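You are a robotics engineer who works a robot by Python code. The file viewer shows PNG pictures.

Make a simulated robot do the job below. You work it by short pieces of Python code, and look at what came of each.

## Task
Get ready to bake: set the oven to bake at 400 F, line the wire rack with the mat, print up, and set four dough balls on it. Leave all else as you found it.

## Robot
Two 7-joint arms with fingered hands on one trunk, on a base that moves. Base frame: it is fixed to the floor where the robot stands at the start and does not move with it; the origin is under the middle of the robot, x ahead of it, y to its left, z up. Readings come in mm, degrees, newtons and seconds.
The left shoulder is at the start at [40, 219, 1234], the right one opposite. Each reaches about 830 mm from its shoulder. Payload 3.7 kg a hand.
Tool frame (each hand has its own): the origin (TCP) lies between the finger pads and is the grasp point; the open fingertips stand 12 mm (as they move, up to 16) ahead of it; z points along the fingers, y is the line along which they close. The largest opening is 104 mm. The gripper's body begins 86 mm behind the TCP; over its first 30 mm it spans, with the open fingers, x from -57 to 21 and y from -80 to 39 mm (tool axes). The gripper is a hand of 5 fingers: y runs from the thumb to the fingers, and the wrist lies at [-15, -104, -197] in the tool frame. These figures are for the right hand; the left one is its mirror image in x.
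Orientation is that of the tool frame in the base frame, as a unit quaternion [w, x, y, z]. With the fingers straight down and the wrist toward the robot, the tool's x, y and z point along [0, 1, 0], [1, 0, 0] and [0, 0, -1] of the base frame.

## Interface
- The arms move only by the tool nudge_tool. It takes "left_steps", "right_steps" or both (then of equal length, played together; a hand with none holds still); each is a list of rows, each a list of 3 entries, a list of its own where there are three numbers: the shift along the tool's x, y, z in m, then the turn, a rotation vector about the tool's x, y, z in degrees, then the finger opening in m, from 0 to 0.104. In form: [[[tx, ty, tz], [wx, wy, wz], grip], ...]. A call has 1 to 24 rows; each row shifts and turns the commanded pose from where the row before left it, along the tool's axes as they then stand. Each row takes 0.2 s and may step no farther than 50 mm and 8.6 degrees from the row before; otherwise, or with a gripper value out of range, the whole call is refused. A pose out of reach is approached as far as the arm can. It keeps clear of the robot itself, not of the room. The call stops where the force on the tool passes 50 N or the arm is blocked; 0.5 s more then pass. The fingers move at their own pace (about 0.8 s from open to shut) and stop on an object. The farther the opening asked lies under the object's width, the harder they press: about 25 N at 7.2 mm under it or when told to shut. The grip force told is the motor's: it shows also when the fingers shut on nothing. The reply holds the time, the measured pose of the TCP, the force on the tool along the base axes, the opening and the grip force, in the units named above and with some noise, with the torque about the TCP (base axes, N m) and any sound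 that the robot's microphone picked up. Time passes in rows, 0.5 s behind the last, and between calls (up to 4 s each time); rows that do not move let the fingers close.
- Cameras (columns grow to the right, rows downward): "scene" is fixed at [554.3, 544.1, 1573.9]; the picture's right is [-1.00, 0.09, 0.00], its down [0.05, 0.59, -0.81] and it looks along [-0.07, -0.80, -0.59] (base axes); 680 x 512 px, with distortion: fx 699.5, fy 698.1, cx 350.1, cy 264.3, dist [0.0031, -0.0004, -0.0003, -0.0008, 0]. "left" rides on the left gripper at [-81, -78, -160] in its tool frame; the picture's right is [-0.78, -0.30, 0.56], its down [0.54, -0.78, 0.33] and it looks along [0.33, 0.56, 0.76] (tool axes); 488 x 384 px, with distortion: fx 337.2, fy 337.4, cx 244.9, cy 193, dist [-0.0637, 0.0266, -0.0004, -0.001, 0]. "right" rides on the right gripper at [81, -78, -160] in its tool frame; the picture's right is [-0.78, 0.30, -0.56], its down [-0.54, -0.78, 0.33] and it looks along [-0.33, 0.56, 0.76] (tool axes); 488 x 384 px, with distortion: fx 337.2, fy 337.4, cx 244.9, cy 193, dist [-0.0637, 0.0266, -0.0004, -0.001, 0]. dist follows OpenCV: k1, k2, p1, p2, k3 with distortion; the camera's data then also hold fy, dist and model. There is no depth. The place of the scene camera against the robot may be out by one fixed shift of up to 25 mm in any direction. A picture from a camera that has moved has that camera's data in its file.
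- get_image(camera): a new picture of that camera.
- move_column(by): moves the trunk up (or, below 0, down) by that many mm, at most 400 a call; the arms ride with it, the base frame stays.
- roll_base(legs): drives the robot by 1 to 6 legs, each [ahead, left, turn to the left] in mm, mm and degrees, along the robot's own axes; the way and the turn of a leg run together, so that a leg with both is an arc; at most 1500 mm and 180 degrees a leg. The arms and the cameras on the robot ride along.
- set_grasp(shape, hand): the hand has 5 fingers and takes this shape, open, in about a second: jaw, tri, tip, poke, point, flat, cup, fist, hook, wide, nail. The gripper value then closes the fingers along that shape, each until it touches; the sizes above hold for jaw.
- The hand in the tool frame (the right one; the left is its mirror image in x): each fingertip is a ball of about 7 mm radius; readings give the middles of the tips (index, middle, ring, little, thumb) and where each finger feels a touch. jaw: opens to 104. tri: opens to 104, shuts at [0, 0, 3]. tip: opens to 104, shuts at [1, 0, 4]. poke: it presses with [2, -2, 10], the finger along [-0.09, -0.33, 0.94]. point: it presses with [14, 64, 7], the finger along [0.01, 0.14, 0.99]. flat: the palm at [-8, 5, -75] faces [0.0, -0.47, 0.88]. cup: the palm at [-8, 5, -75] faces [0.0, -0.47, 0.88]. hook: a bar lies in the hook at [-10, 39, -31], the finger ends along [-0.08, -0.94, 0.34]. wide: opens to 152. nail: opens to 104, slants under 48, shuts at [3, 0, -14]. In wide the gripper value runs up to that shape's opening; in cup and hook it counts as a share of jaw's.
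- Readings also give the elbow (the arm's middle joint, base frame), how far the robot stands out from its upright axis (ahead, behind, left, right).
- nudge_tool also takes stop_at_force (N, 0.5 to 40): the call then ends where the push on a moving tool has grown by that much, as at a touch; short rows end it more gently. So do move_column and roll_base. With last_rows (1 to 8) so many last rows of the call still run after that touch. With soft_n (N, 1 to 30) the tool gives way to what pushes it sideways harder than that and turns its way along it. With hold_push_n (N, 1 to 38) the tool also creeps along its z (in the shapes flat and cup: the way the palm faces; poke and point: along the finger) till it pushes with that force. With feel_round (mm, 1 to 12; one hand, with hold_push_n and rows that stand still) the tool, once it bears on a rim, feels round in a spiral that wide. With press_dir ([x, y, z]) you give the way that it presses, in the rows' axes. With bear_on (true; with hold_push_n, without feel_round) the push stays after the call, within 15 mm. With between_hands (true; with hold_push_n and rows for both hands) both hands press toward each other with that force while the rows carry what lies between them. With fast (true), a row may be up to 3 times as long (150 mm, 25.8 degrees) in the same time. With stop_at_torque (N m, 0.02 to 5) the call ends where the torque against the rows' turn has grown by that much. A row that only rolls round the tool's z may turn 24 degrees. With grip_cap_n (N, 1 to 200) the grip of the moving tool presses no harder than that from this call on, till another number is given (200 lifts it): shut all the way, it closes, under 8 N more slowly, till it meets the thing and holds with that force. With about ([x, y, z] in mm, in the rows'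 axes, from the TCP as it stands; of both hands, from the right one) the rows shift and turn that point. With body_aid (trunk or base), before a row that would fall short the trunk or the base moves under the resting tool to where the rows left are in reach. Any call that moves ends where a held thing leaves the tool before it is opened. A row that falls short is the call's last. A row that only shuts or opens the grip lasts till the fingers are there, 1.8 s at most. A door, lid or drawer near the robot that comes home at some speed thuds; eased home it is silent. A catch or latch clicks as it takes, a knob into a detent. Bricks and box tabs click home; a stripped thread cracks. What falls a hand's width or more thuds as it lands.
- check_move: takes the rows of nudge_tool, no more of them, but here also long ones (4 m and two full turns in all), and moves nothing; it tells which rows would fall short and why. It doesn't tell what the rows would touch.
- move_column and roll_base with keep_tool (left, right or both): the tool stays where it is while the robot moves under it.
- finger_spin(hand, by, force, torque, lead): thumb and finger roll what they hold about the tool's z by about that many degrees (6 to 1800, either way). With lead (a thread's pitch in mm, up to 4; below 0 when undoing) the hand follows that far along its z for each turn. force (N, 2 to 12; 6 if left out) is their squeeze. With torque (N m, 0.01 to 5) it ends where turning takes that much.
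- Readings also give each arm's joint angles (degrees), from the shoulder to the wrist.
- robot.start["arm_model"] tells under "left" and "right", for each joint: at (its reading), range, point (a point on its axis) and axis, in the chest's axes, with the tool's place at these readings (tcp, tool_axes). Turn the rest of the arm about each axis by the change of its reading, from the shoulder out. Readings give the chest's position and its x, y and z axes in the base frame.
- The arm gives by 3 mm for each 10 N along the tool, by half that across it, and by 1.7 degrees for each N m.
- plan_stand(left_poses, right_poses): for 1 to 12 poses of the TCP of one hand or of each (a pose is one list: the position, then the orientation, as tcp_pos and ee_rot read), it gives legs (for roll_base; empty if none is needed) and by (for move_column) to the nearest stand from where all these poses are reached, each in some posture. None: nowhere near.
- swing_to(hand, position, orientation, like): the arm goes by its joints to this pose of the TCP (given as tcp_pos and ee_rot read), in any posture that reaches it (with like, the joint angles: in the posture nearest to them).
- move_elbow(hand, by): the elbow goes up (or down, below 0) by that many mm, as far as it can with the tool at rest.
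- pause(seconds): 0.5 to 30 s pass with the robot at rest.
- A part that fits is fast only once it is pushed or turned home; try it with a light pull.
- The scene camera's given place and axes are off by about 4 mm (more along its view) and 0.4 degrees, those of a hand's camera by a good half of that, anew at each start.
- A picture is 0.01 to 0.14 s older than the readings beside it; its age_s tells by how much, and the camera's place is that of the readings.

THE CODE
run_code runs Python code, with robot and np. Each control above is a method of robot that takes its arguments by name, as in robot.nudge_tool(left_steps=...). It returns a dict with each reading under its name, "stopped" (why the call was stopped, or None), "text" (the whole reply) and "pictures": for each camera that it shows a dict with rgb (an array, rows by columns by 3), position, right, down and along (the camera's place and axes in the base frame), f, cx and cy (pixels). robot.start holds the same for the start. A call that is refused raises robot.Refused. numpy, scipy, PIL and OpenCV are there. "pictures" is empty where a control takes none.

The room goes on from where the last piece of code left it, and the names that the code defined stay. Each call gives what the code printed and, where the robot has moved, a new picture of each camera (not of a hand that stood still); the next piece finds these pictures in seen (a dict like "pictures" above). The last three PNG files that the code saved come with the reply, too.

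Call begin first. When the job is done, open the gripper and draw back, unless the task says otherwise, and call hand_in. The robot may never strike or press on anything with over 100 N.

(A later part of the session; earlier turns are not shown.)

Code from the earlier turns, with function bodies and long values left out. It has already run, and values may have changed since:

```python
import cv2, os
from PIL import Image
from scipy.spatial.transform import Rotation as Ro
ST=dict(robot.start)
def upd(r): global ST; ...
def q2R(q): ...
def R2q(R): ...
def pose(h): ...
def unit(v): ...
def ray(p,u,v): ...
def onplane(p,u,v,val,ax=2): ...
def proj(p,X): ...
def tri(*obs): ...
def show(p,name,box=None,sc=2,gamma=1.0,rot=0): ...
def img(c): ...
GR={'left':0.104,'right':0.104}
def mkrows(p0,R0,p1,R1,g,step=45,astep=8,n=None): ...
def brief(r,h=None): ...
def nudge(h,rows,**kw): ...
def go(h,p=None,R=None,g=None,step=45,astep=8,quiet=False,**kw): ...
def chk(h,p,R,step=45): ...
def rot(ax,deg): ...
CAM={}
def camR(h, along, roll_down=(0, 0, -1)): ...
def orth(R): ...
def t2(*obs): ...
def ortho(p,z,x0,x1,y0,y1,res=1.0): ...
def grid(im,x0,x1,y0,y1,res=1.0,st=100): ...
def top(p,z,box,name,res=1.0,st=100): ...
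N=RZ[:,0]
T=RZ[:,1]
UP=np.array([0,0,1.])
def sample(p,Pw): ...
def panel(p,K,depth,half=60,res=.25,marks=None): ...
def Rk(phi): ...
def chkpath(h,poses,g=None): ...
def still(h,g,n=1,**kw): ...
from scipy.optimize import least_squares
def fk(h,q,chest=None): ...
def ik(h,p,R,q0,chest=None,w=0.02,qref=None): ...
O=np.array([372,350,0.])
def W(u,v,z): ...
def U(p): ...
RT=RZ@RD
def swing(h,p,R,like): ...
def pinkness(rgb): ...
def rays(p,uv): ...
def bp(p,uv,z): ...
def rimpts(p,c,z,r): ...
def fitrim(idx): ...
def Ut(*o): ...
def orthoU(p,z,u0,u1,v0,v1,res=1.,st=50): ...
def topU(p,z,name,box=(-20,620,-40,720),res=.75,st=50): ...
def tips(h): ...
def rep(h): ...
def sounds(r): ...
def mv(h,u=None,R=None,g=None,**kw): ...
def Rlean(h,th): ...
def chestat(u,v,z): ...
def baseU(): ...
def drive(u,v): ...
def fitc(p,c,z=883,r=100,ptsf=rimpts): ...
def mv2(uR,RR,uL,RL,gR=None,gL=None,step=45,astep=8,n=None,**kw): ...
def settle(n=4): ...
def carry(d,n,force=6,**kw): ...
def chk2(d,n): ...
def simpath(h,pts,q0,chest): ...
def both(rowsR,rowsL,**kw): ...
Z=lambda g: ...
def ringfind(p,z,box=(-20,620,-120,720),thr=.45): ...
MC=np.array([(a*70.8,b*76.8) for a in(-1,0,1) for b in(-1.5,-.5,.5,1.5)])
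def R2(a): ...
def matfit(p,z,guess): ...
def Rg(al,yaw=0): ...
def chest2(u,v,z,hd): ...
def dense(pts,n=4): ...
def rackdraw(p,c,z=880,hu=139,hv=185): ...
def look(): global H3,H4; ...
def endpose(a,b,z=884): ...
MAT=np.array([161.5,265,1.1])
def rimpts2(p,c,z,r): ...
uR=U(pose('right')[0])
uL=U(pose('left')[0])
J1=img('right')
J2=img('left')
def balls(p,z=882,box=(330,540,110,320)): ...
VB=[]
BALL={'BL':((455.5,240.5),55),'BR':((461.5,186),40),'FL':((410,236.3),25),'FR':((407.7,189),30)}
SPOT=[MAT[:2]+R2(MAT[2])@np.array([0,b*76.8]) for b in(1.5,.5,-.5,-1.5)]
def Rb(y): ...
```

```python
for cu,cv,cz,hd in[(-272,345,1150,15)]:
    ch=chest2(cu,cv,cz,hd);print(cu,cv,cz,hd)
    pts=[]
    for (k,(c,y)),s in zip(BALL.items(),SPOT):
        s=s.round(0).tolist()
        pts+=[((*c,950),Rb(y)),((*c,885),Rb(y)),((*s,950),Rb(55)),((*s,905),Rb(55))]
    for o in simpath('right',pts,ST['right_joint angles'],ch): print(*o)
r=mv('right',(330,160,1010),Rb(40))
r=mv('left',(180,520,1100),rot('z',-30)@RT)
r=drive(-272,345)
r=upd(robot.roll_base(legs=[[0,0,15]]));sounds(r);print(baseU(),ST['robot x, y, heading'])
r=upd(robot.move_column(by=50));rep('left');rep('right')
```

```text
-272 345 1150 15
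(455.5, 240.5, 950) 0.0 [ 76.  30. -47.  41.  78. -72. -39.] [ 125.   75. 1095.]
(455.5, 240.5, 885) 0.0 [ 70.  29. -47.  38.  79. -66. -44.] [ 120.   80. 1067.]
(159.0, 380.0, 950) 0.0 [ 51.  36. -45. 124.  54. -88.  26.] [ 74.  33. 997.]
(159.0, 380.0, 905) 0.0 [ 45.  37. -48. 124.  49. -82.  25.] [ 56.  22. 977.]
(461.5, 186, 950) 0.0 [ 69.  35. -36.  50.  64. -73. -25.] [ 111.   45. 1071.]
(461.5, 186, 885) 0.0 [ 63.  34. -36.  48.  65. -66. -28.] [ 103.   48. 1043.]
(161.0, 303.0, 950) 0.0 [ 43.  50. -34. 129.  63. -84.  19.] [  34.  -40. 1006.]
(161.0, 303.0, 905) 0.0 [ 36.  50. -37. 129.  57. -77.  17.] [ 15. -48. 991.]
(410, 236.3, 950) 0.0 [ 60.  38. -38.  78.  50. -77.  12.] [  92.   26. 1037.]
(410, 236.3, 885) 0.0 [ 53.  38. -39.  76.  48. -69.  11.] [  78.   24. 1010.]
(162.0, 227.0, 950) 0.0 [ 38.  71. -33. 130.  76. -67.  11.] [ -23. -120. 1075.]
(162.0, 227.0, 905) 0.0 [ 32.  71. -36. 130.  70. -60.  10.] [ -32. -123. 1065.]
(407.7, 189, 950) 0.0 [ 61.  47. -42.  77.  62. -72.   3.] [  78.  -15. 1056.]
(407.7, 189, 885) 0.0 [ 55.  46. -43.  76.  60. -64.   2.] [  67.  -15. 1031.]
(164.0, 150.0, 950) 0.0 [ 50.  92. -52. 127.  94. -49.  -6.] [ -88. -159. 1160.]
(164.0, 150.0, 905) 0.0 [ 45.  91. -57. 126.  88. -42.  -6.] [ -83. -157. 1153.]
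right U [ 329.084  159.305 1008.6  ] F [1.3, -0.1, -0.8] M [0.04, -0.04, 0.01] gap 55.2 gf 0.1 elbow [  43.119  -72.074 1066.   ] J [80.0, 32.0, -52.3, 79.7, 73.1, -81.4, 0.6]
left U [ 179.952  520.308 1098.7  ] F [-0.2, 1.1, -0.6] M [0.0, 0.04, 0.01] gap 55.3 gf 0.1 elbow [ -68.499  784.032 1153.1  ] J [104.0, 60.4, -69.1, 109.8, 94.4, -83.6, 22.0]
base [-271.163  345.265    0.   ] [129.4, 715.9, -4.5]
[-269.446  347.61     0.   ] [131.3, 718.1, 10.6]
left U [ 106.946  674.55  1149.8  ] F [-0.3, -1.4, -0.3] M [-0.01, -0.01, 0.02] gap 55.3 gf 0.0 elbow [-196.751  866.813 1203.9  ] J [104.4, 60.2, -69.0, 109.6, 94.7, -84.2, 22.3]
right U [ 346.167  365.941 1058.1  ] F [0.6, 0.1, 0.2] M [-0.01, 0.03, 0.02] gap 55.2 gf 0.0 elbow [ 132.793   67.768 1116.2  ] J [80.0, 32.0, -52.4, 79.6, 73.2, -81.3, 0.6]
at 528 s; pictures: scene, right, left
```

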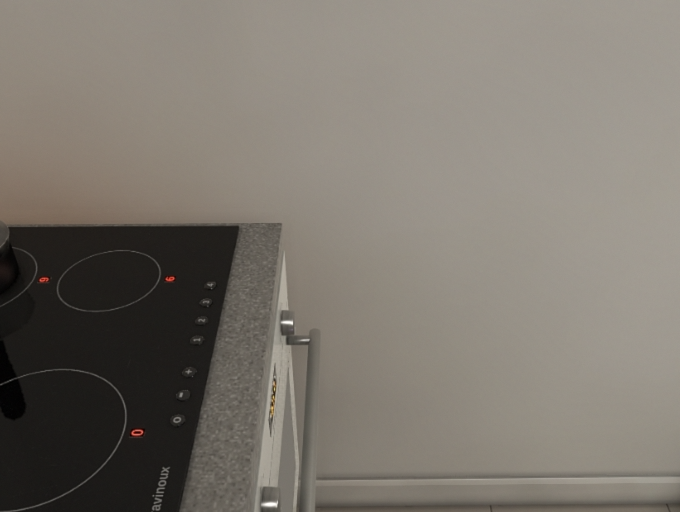

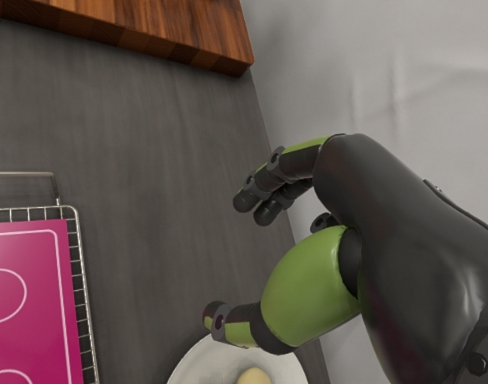

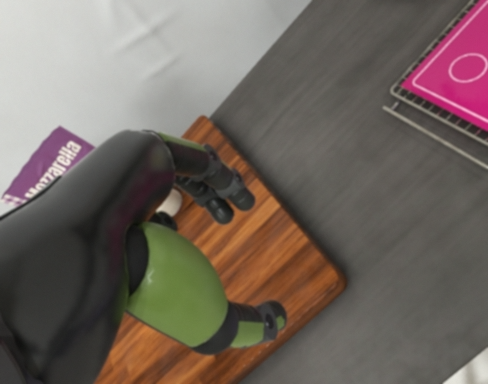

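```python
r=mv('left',(90,560,1070),rot('z',-45)@RT@rot('x',-5))
def hover(c,y):
    r=mv('right',(*c,960),Rb(y),g=.052)
    r=mv('right',(*c,922),Rb(y),step=15);settle(3)
    r=mv('right',(*c,915),Rb(y));settle(2)
    p=img('right');im=orthoU(p,882,330,540,110,320,.3,25)
    for t in tips('right')[[0,1,4]]: cv2.circle(im,(int((320-t[1])/.3),int((540-t[0])/.3)),int(7/.3),(255,0,0),1)
    Image.fromarray(im).save('a.png');print(tips('right')[[0,1,4]])
hover(*BALL['BL'])
```

```text
left U [  92.429  560.719 1070.5  ] F [-0.3, -0.2, -0.6] M [-0.02, 0.02, 0.01] gap 55.3 gf 0.0 elbow [-173.359  860.368 1164.5  ] J [93.4, 56.7, -71.0, 121.0, 98.5, -65.7, 6.8]
right U [455.387 240.396 959.7  ] F [-0.1, 0.1, 0.7] M [0.02, -0.01, 0.01] gap 52.2 gf 0.1 elbow [ 127.113   62.295 1096.2  ] J [75.6, 32.6, -48.5, 45.8, 78.9, -72.6, -35.9]
right U [455.73  241.126 922.   ] F [-0.4, -0.9, -0.7] M [0.0, 0.02, 0.01] gap 52.2 gf 0.0 elbow [ 125.709   64.79  1080.4  ] J [71.8, 31.9, -48.0, 45.0, 78.5, -69.2, -37.9]
right U [455.407 241.401 914.   ] F [0.1, -0.2, -0.4] M [0.02, -0.01, -0.01] gap 52.2 gf 0.1 elbow [ 124.465   65.292 1075.   ] J [71.2, 31.7, -47.8, 44.3, 78.8, -68.8, -39.1]
[[466.08  273.73  910.506]
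 [481.105 262.932 909.771]
 [437.008 212.891 910.296]]
at 536 s; pictures: scene, right, left, a.png
```

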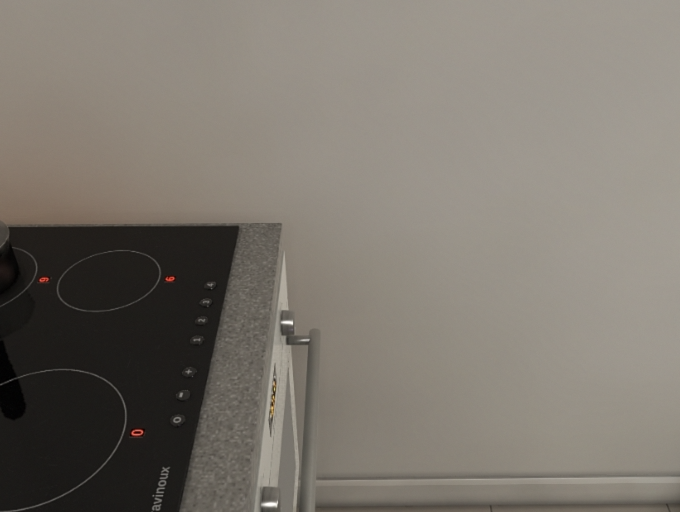

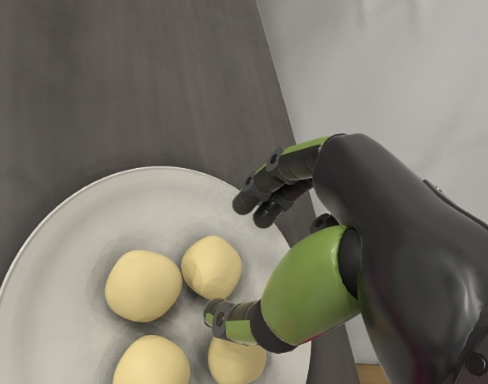

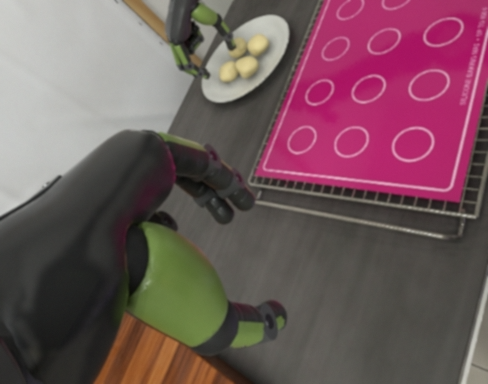

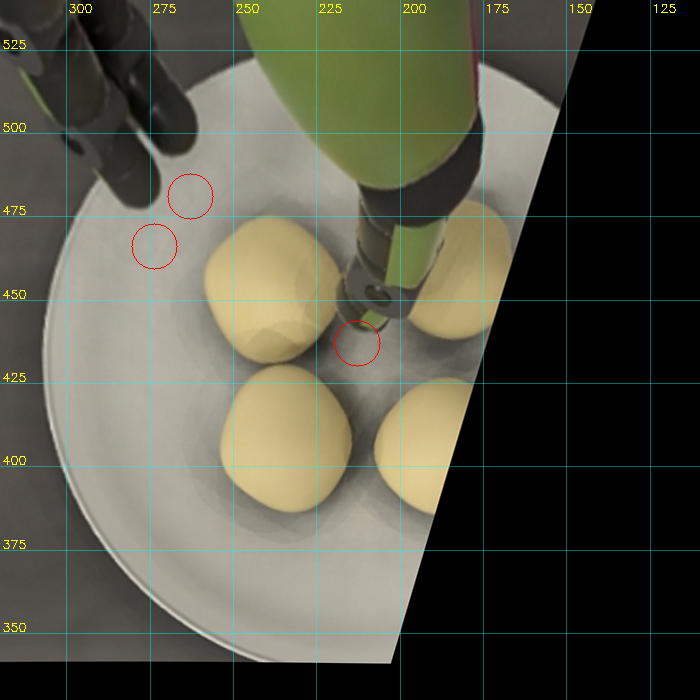

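```python
def pick(c,y,z=882.5):
    r=mv('right',(*c,z),Rb(y),step=3,stop_at_force=2)
    if r['stopped']: return r
    settle(2);print('pick z',U(pose('right')[0]))
    r=still('right',0.0,4,grip_cap_n=2.5);rep('right');sounds(r);print(ST['right_fingertips'])
    global ZP; ZP=U(pose('right')[0])[2]
    p=img('right');show(p,'b',box=(130,150,370,384),sc=3)
    u=U(pose('right')[0])
    r=mv('right',(u[0],u[1],945),None,step=6)
    p=img('right');show(p,'c',box=(130,150,370,384),sc=3)
    return r
r=pick((454.7,239.7),55)
```

```text
right U [454.611 238.829 882.7  ] F [-0.2, -0.9, -0.6] M [-0.03, -0.01, 0.02] gap 52.2 gf 0.1 elbow [ 120.1     69.656 1059.9  ] J [68.3, 31.1, -47.2, 43.1, 78.6, -65.9, -40.8]
pick z [454.503 238.92  882.85 ]
right U [455.411 240.097 884.1  ] F [-0.5, -0.6, 1.3] M [0.0, -0.04, 0.01] gap 11.7 gf 0.0 elbow [ 120.552   67.786 1063.2  ] J [68.3, 31.1, -47.2, 43.1, 78.6, -65.9, -40.8]
[[9.3, 9.8, 5.1], [-8.2, 10.0, 4.7], [-25.3, -6.9, -55.8], [-35.6, -7.9, -62.1], [-0.1, -23.4, 3.9]]
right U [455.061 239.467 943.8  ] F [-0.2, -0.1, -0.2] M [-0.02, -0.04, 0.01] gap 5.3 gf 1.9 elbow [ 124.993   61.221 1093.1  ] J [74.1, 32.7, -49.1, 45.8, 79.5, -70.9, -36.6]
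at 545 s; pictures: scene, right, b.png, c.png
```

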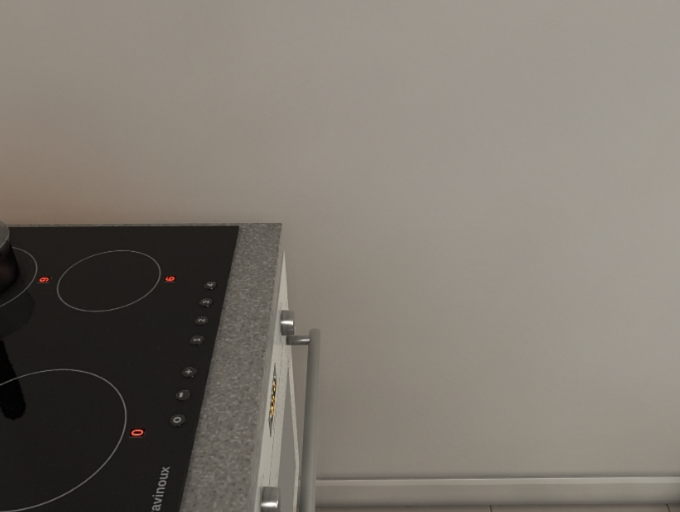

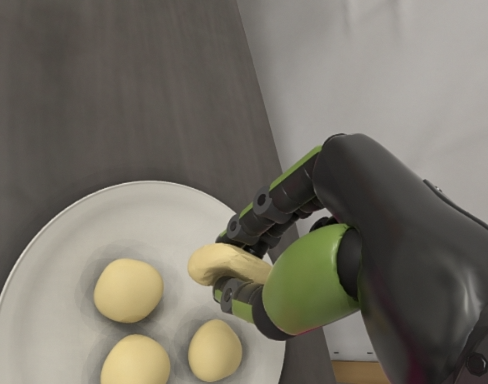

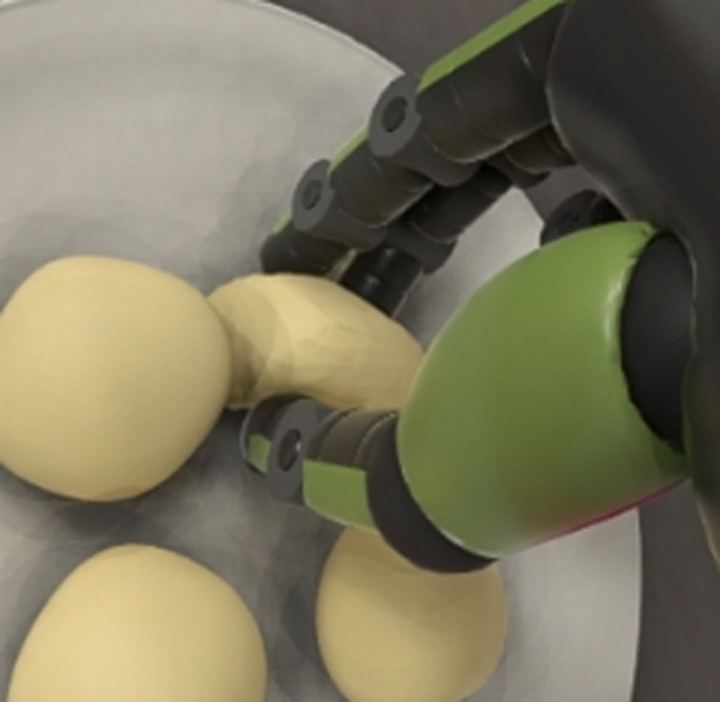

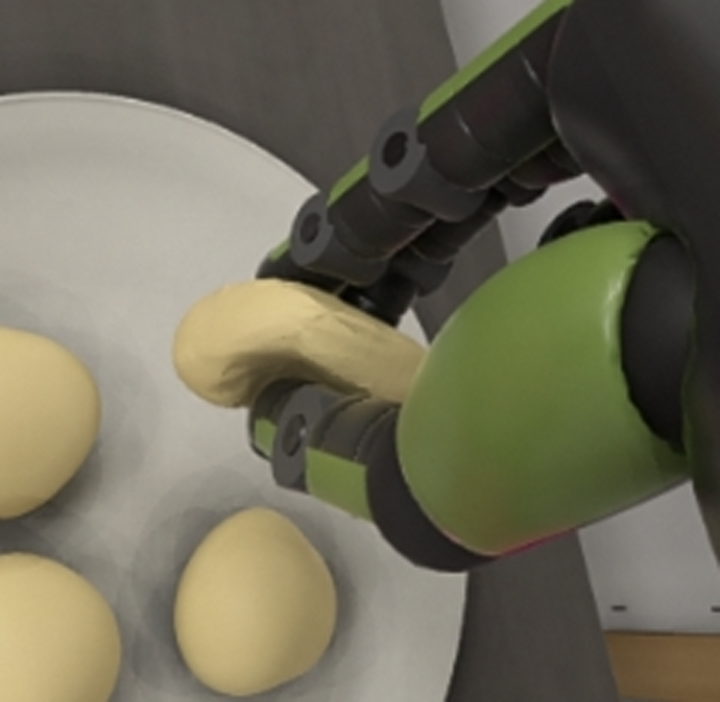

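```python
s=SPOT[0]
r=mv('right',(*s,945),Rb(55),step=25)
r=mv('right',(*s,906),Rb(55),step=8)
p=img('right');show(p,'a',box=(130,150,370,384),sc=3);print(ST['right_fingertips'])
r=still('right',0.06,3);rep('right');sounds(r)
p=img('right');show(p,'b',box=(130,150,370,384),sc=3)
upd(robot.pause(seconds=5))
p=img('right');show(p,'c',box=(130,150,370,384),sc=3)
```

```text
right U [159.6   381.729 945.3  ] F [-0.2, 0.3, -0.8] M [0.02, 0.01, 0.01] gap 5.0 gf 2.7 elbow [  90.598    9.898 1035.3  ] J [58.9, 41.2, -56.7, 125.2, 55.6, -80.2, 32.5]
right U [157.783 379.376 905.8  ] F [0.5, 0.6, 1.0] M [-0.01, -0.01, 0.02] gap 5.0 gf 2.3 elbow [  72.088    4.295 1016.1  ] J [53.7, 42.2, -59.0, 124.8, 50.4, -75.8, 31.7]
[[9.4, 3.0, 3.7], [-8.0, 4.2, 5.2], [-25.0, -6.4, -59.3], [-37.0, -7.2, -65.7], [0.4, -19.8, 2.8]]
right U [158.551 381.043 905.1  ] F [-0.3, -0.5, 0.4] M [-0.03, 0.0, -0.01] gap 60.5 gf 0.1 elbow [  72.088    4.295 1016.1  ] J [53.6, 42.1, -59.1, 124.8, 50.2, -75.7, 31.8]
at 556 s; pictures: scene, right, a.png, b.png, c.png
```

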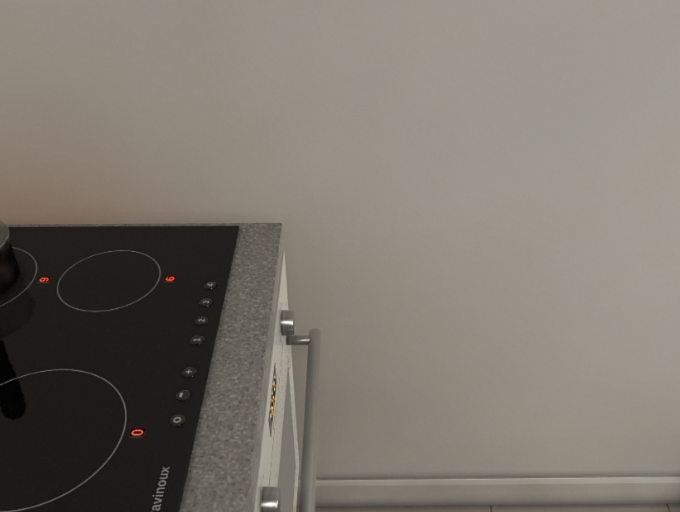

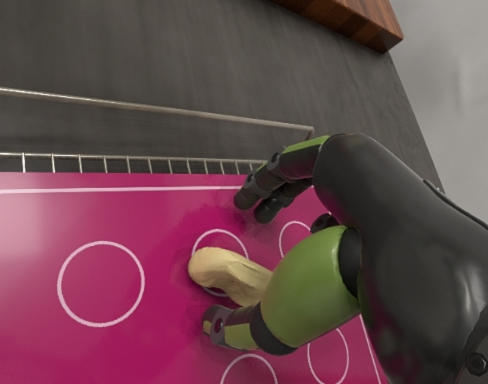

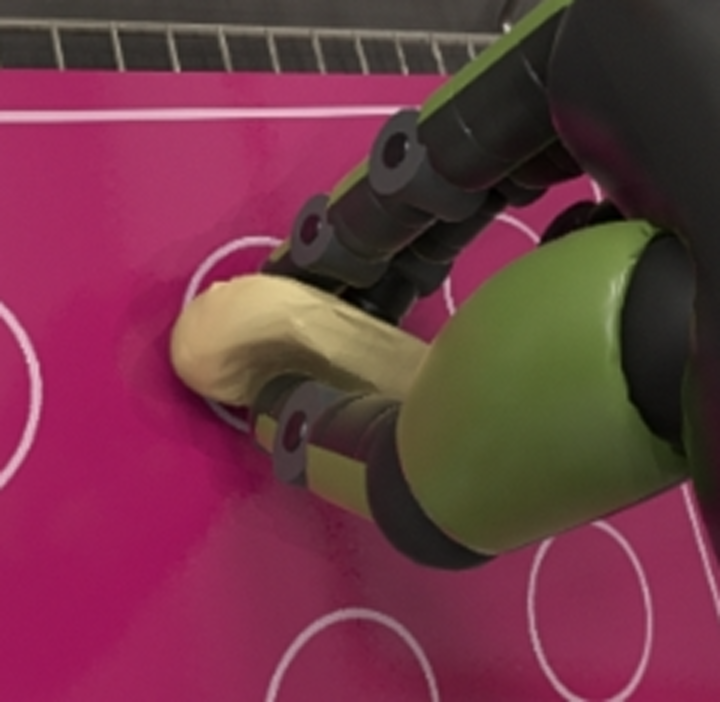

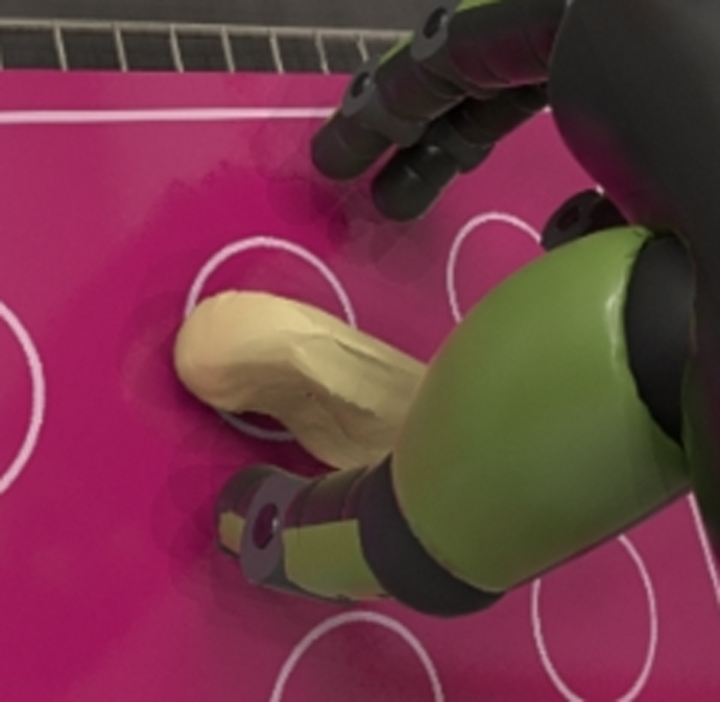

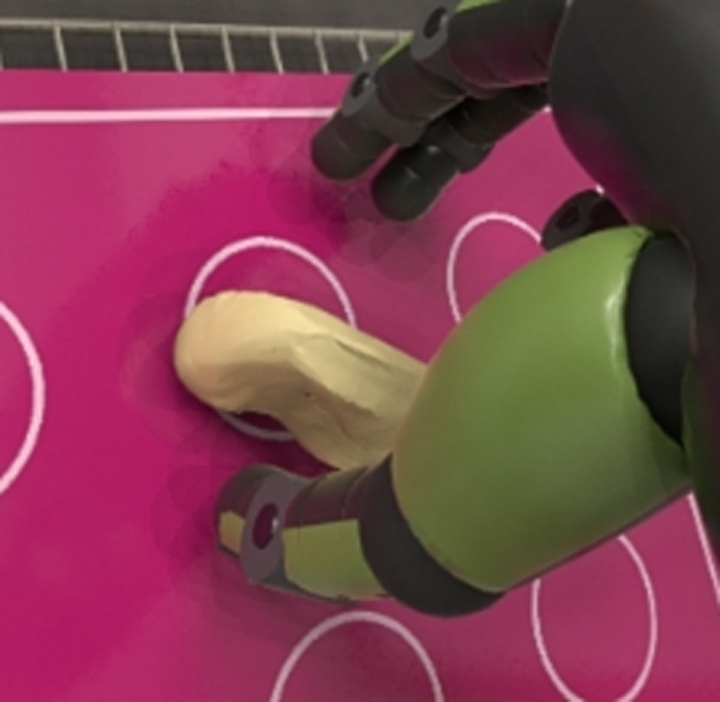

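```python
r=mv('right',(*s,965),Rb(55),step=10)
def crop(p,X,half=60,sc=4,size=45):
    uv=proj(p,[W(*X)])[0];d=np.linalg.norm(W(*X)-p['position']);h=size*p['f']/d
    M=np.array([[240/h,0,240-uv[0]*240/h],[0,240/h,240-uv[1]*240/h]])
    return cv2.warpAffine(p['rgb'],M,(480,480),flags=cv2.INTER_CUBIC)
def views(s,name='a'):
    out=[]
    r=go('right',W(s[0]+10,s[1]-45,965),Rb(60)@rot('x',10),quiet=True);out.append(img('right'))
    r=go('right',W(s[0]-10,s[1]-40,965),Rb(10)@rot('x',-5),quiet=True);out.append(img('right'))
    out.append(img('left'))
    Image.fromarray(np.vstack([np.hstack([crop(p,(*s,903),size=55) for p in out]),np.hstack([orthoU(p,903,s[0]-60,s[0]+60,s[1]-60,s[1]+60,.25,20) for p in out])])).save(name+'.png')
    return out
r=mv('left',(110,560,985),rot('z',-60)@RT@rot('x',-15))
VV=views(s)
```

```text
right U [158.708 377.845 965.4  ] F [0.2, 0.9, -0.4] M [0.01, -0.04, 0.01] gap 60.5 gf 0.0 elbow [  94.066   11.682 1044.5  ] J [61.0, 41.0, -54.7, 125.9, 58.6, -82.8, 32.9]
left U [108.187 559.378 982.1  ] F [0.4, 0.3, 0.2] M [-0.01, -0.03, 0.01] gap 55.3 gf 0.1 elbow [-192.935  865.515 1109.7  ] J [73.9, 59.8, -71.6, 115.6, 106.5, -49.4, -28.1]
at 562 s; pictures: scene, right, left, a.png
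```

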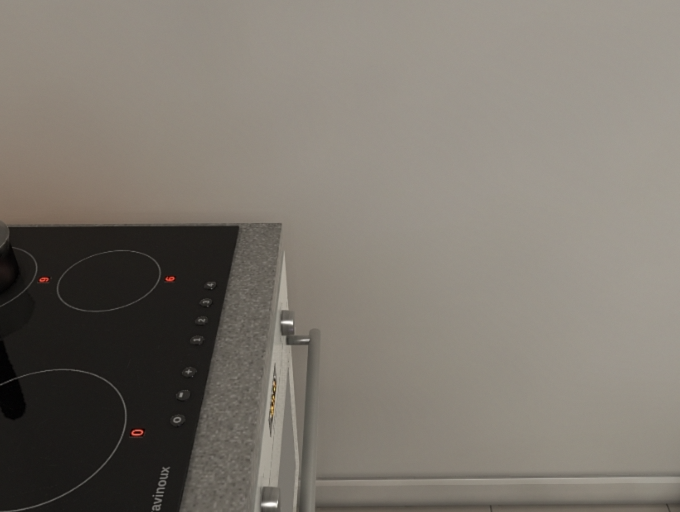

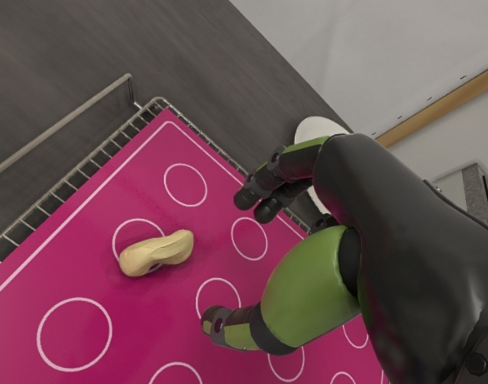

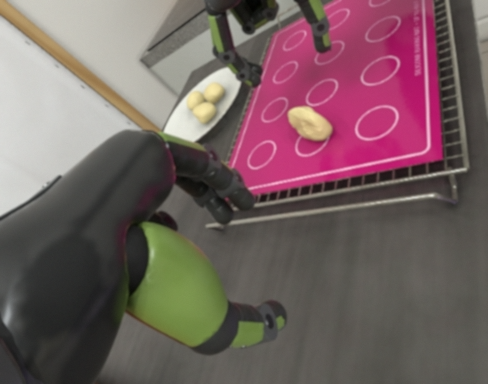

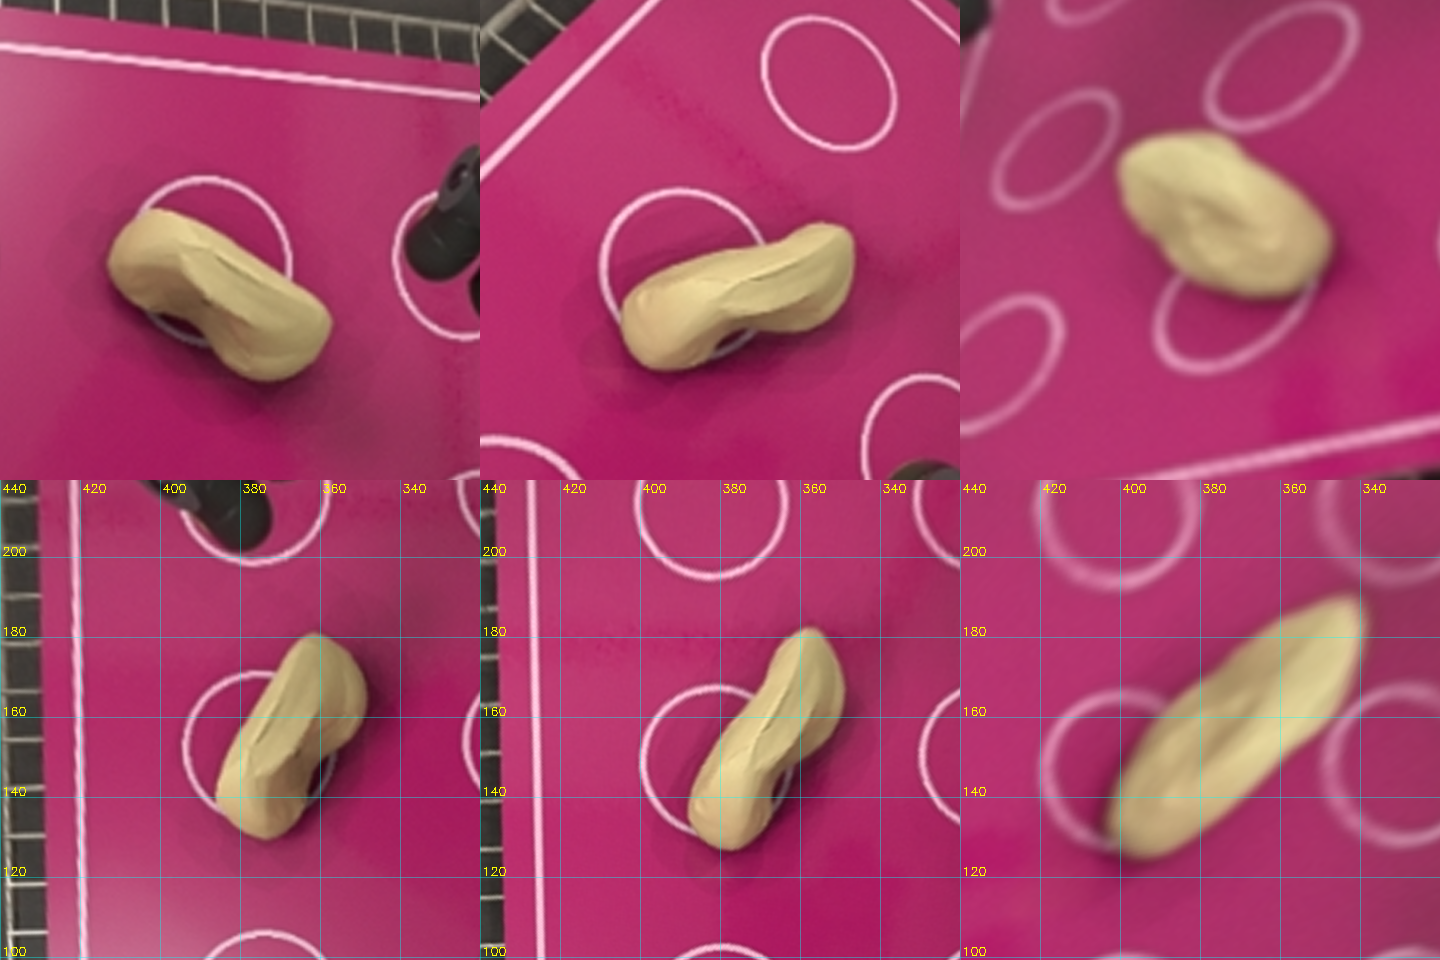

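```python
ZM=885.
def dmask(p):
    a=cv2.resize(p['rgb'],None,fx=2,fy=2,interpolation=cv2.INTER_CUBIC).astype(float);R_,G_,B_=a[...,0],a[...,1],a[...,2]
    dough=(G_>B_*1.08)&(R_>G_*0.99)&(R_>60)
    pink=(R_-G_)/(R_+G_+20)>.17
    bg=pink&~dough
    return dough,bg
def refine(p):
    # shift/turn the camera so that the mat's rings fall on their model places
    q=ringfind(p,ZM,box=(0,330,60,470),thr=.55)
    if len(q)==0: return p,0
    m=MC@R2(MAT[2]).T+MAT[:2];idx=np.linalg.norm(q[:,None]-m[None],axis=2).argmin(1)
    ok=np.linalg.norm(q-m[idx],axis=1)<15;q=q[ok];idx=idx[ok]
    if len(q)==0: return p,0
    uv=proj(p,[W(a,b,ZM) for a,b in q]);X=[W(a,b,ZM) for a,b in m[idx]]
    def mk(x):
        Rr=Ro.from_rotvec(x[3:],degrees=True).as_matrix();d=dict(p);d['position']=p['position']+x[:3]
        for k in('right','down','along'): d[k]=Rr@p[k]
        return d
    s=least_squares(lambda x:np.r_[(proj(mk(x),X)-uv).ravel()/.4,x[:3]/3,x[3:]/.35],np.zeros(6),loss='soft_l1')
    return mk(s.x),len(q)
def hull(ps,c,name=None,half=42):
    g=np.arange(-half,half+.1,1.);zz=np.arange(ZM,ZM+56,1.)
    A,B,C=np.meshgrid(g+c[0],g+c[1],zz,indexing='ij');P=O+A.reshape(-1,1)*N+B.reshape(-1,1)*T+C.reshape(-1,1)*UP
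    keep=np.ones(len(P),bool);cnt=np.zeros(len(P))
    for p in ps:
        p,n=refine(p);d,bg=dmask(p)
        nlab,lab=cv2.connectedComponents(cv2.morphologyEx(d.astype(np.uint8),cv2.MORPH_OPEN,np.ones((3,3),np.uint8)))
        u0=(proj(p,[W(c[0],c[1],ZM+17)])[0]*2+.5).round().astype(int)
        w=lab[max(u0[1]-12,0):u0[1]+12,max(u0[0]-12,0):u0[0]+12];w=w[w>0]
        if len(w)==0: print('not seen');continue
        m=(lab==np.bincount(w).argmax()).astype(np.uint8)
        cs,_=cv2.findContours(m,cv2.RETR_EXTERNAL,cv2.CHAIN_APPROX_NONE);cv2.drawContours(m,cs,-1,1,-1)
        uv=(proj(p,P[keep])*2+.5).round().astype(int);ins=(uv[:,0]>=0)&(uv[:,0]<976)&(uv[:,1]>=0)&(uv[:,1]<768)
        k=np.ones(len(uv),bool);k[ins]=m[uv[ins,1],uv[ins,0]]>0;keep[np.where(keep)[0][~k]]=False
    V=np.stack([A.ravel(),B.ravel(),C.ravel()],1)[keep];cen=V.mean(0);w,e=np.linalg.eigh(np.cov((V-cen).T))
    print('vol',len(V),'centre',cen.round(1),'top',V[:,2].max()-ZM,'ellipsoid axes',(2*np.sqrt(5*w)).round(1));print(e.T.round(2))
    print('widths',{a:int(np.ptp(V[:,:2]@[np.cos(np.radians(a)),np.sin(np.radians(a))])) for a in range(-75,91,15)})
    if name:
        K=keep.reshape(A.shape);hm=np.where(K.any(2),K.shape[2]-np.argmax(K[:,:,::-1],2),0)
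        t=cv2.applyColorMap((hm[::-1,::-1]*4.5).astype(np.uint8),cv2.COLORMAP_JET)[...,::-1]
        t=grid(cv2.resize(t,(480,480),interpolation=cv2.INTER_NEAREST),c[0]-half,c[0]+half,c[1]-half,c[1]+half,2*half/480,10)
        ims=[crop(refine(p)[0],(c[0],c[1],903),size=45) for p in ps]+[t]
        while len(ims)%3: ims.append(np.zeros_like(t))
        Image.fromarray(np.vstack([np.hstack(ims[i:i+3]) for i in range(0,len(ims),3)])).save(name+'.png')
    return V
def aim(h,X,yaw,tilt,dist=300,px=None):
    # tool pose that puts X at a free place of the picture
    R=rot('z',yaw)@RT@rot('x',-tilt);px=px or ((120,140) if h=='right' else (368,140))
    d=unit(CAM[h][1]@np.array([(px[0]-245)/337,(px[1]-193)/337,1]))
    return U(W(*X)-R@(CAM[h][0]+d*dist)),R
for a in[(-20,0),(20,-15),(70,20),(110,10),(20,20)]:
    u,R=aim('right',(s[0],s[1],903),*a);print(a,u,U(W(*u)+R@CAM['right'][0]),ik('right',W(*u),R,ST['right_joint angles'])[1])
```

```text
(-20, 0) [ 53.261 321.481 998.698] [   6.902  424.579 1157.572] 0.3987716233136435
(20, -15) [ 141.619  276.459 1016.028] [  81.    340.62 1189.89] 0.008692463784601461
(70, 20) [208.433 247.903 965.717] [  88.376  154.95  1088.05 ] 0.10035471163288001
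(110, 10) [277.677 322.208 983.429] [ 237.524  195.625 1126.202] 0.03607982836430322
(20, 20) [ 89.549 257.507 965.717] [ -58.828  289.727 1088.05 ] 80.4711487747619
at 562 s; pictures: none, as the robot has not moved
```

```python
r=mv('left',(60,640,1050),rot('z',-55)@RT@rot('x',-15))
r=drive(-350,370)
def survey(c,name='a',angs=[(-20,0),(20,-15),(70,20),(110,10)],left=True):
    u=U(pose('right')[0])
    if u[2]<955: go('right',W(u[0],u[1],965),None,step=12,quiet=True)
    ps=[]
    for a in angs:
        u,R=aim('right',(c[0],c[1],903),*a)
        r=go('right',W(*u),R,quiet=True)
        if r['stopped'] or 'out of reach' in r['text']: sounds(r)
        ps.append(img('right'))
        if left and a==angs[-2]: ps.append(img('left'))
    global PS;PS=ps
    return hull(ps,c,name)
u,R=aim('left',(157,370,903),-75,30,dist=330);print(u,chk('left',W(*u),R).split('\n')[0])
```

```text
left U [  58.963  639.99  1049.9  ] F [0.4, 0.6, 0.2] M [0.0, -0.02, 0.02] gap 55.3 gf 0.1 elbow [-278.407  885.424 1140.5  ] J [76.6, 76.0, -62.5, 118.7, 119.6, -58.1, -31.9]
base [-355.855  367.946    0.   ] [46.8, 745.3, 10.5]
[208.621 533.512 959.507] every row is in reach
at 566 s; pictures: scene, right, left
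```

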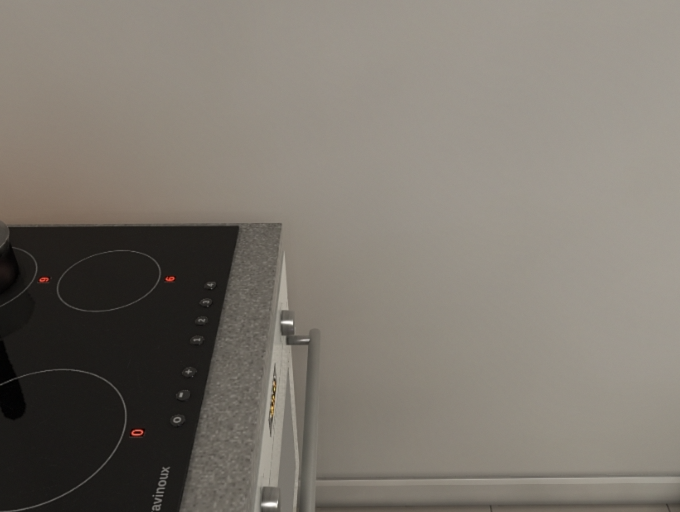

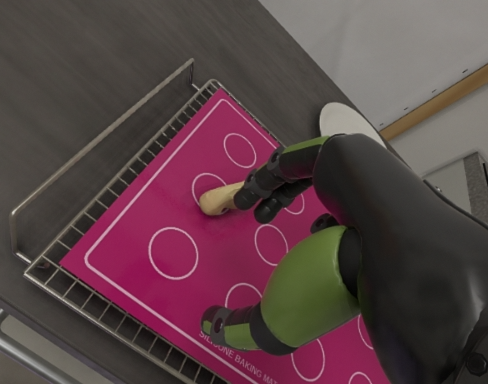

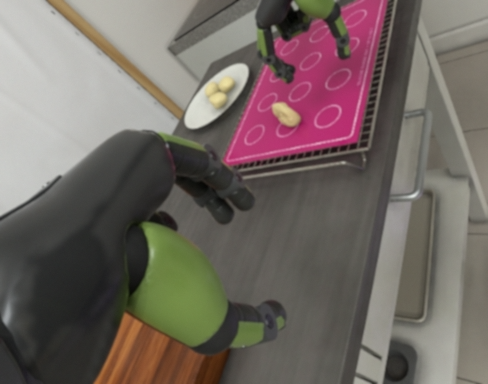

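```python
r=mv('left',(205,560,965),R)
V=survey((157,370))
```

```text
left U [206.402 558.151 965.3  ] F [0.3, -0.2, 0.2] M [-0.01, 0.0, 0.02] gap 55.3 gf 0.1 elbow [-124.583  765.374 1069.1  ] J [71.7, 23.0, -61.4, 51.7, 127.5, -71.4, -75.7]
vol 28223 centre [156.2 368.9 902. ] top 39.0 ellipsoid axes [23.4 43.4 56.3]
[[ 0.56  0.81  0.19]
 [-0.2  -0.09  0.97]
 [-0.81  0.58 -0.12]]
widths {-75: 44, -60: 48, -45: 50, -30: 50, -15: 49, 0: 46, 15: 40, 30: 33, 45: 26, 60: 27, 75: 32, 90: 38}
at 575 s; pictures: scene, right, left, a.png
```

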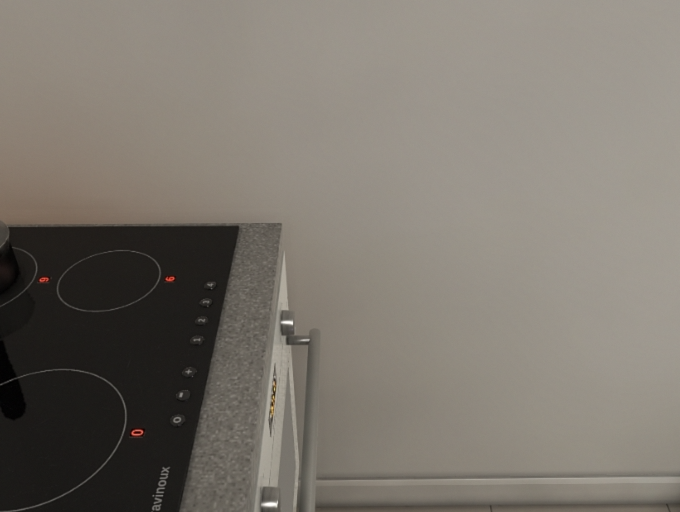

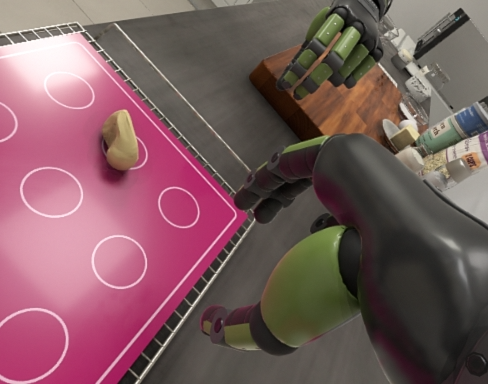

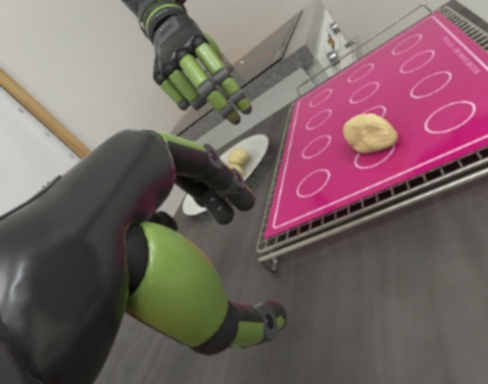

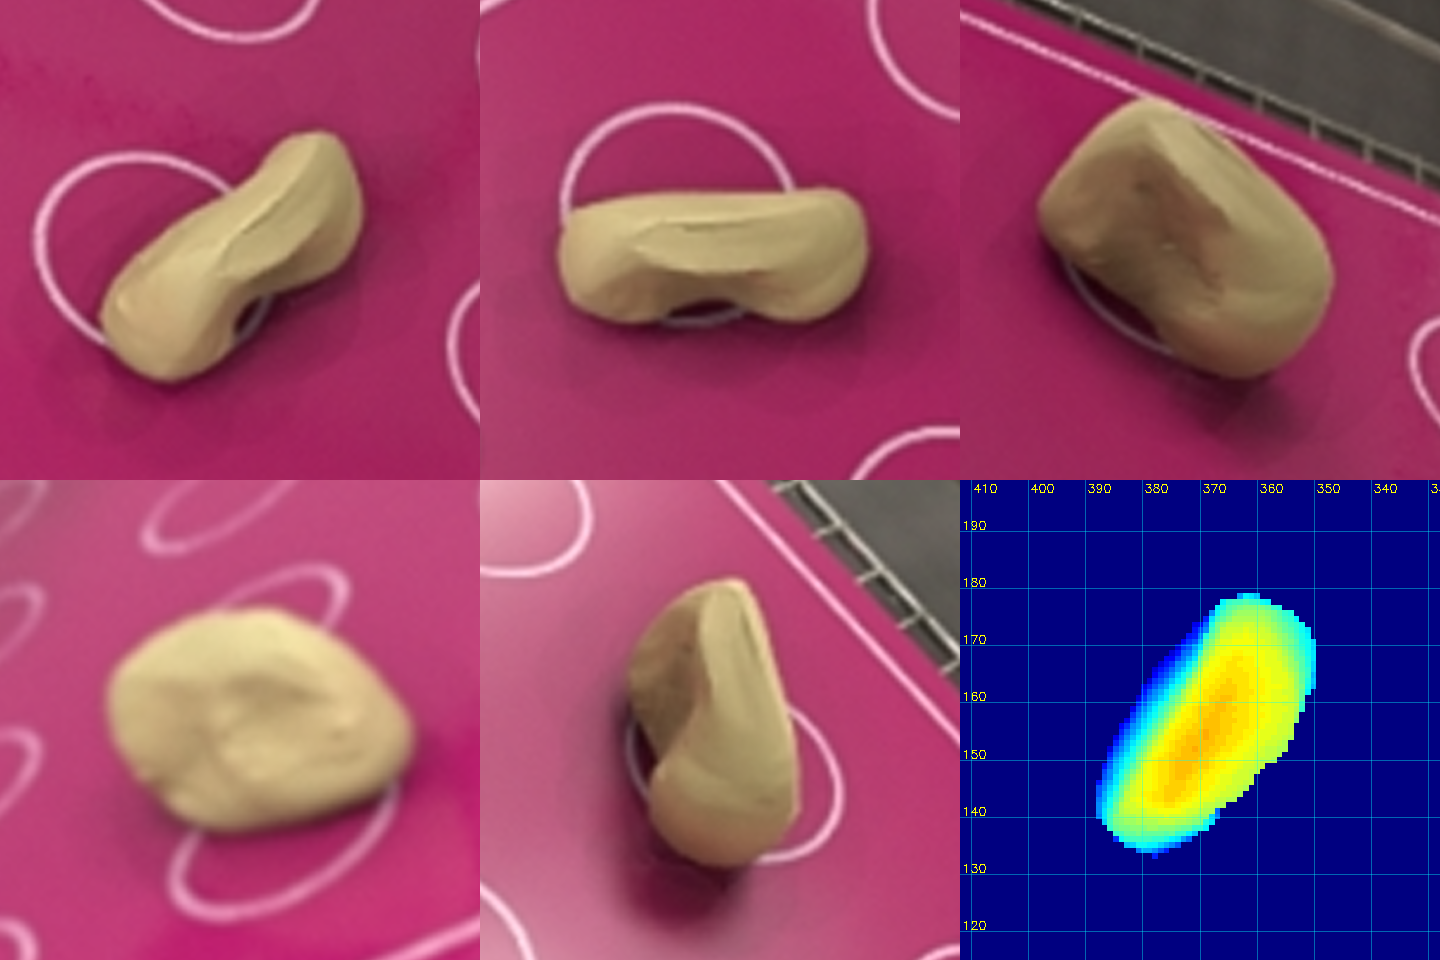

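```python
r=mv('left',(212,580,965),None)
def pat(c,yaw,gaps,z=905,gopen=.068,pics=True):
    u=U(pose('right')[0])
    if u[2]<950: go('right',W(u[0],u[1],955),None,step=12,quiet=True)
    r=go('right',W(*c,955),Rb(yaw),g=gopen,quiet=True);sounds(r)
    r=go('right',W(*c,932),Rb(yaw),step=12,quiet=True);settle(3)
    r=mv('right',(*c,z),Rb(yaw),step=4,stop_at_force=3)
    ims=[]
    def snap():
        if pics: ims.append(np.vstack([crop(img('right'),(*c,903),size=50),crop(img('left'),(*c,903),size=50)])[::1,::1])
    snap()
    for g in gaps:
        r=still('right',g,3,grip_cap_n=6);t=np.array(ST['right_fingertips'])[[0,1,4]];print(g,'gap',ST['right_finger_gap'],'gf',ST['right_grasp_force'],'tips y',t[:,1],'F',ST['right_force']);sounds(r);snap()
    r=still('right',gopen,3);snap()
    if pics: Image.fromarray(cv2.resize(np.hstack(ims),None,fx=.65,fy=.65,interpolation=cv2.INTER_AREA)).save('b.png')
    u=U(pose('right')[0]);go('right',W(u[0],u[1],960),None,step=8,quiet=True)
pat((156.2,369),-36,[.046,.040,.035])
V=survey((157,370))
```

```text
left U [211.702 582.053 964.2  ] F [0.3, -0.5, 0.6] M [-0.01, 0.02, -0.02] gap 55.3 gf 0.0 elbow [-120.421  766.01  1072.2  ] J [73.1, 22.5, -61.3, 45.5, 128.5, -75.1, -79.0]
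right U [155.734 368.677 905.5  ] F [0.1, -0.3, -0.3] M [-0.03, 0.01, -0.01] gap 68.3 gf 0.1 elbow [  57.439  135.242 1181.8  ] J [95.7, 23.6, -107.1, 104.0, 63.0, -100.2, 131.9]
0.046 gap 46.4 gf 0.1 tips y [ 29.6  30.2 -30.6] F [0.3, 0.1, 0.9]
0.04 gap 35.2 gf 1.0 tips y [ 24.8  25.6 -25.5] F [0.0, 0.3, 1.0]
0.035 gap 33.7 gf 0.1 tips y [ 24.8  25.9 -25.6] F [0.0, 0.3, 0.1]
vol 28067 centre [157.1 368.1 902.2] top 40.0 ellipsoid axes [25.3 44.7 50.2]
[[-0.57 -0.79 -0.22]
 [ 0.23  0.1  -0.97]
 [ 0.79 -0.6   0.13]]
widths {-75: 41, -60: 44, -45: 45, -30: 44, -15: 44, 0: 42, 15: 38, 30: 32, 45: 28, 60: 29, 75: 32, 90: 37}
at 601 s; pictures: scene, right, left, b.png, a.png
```

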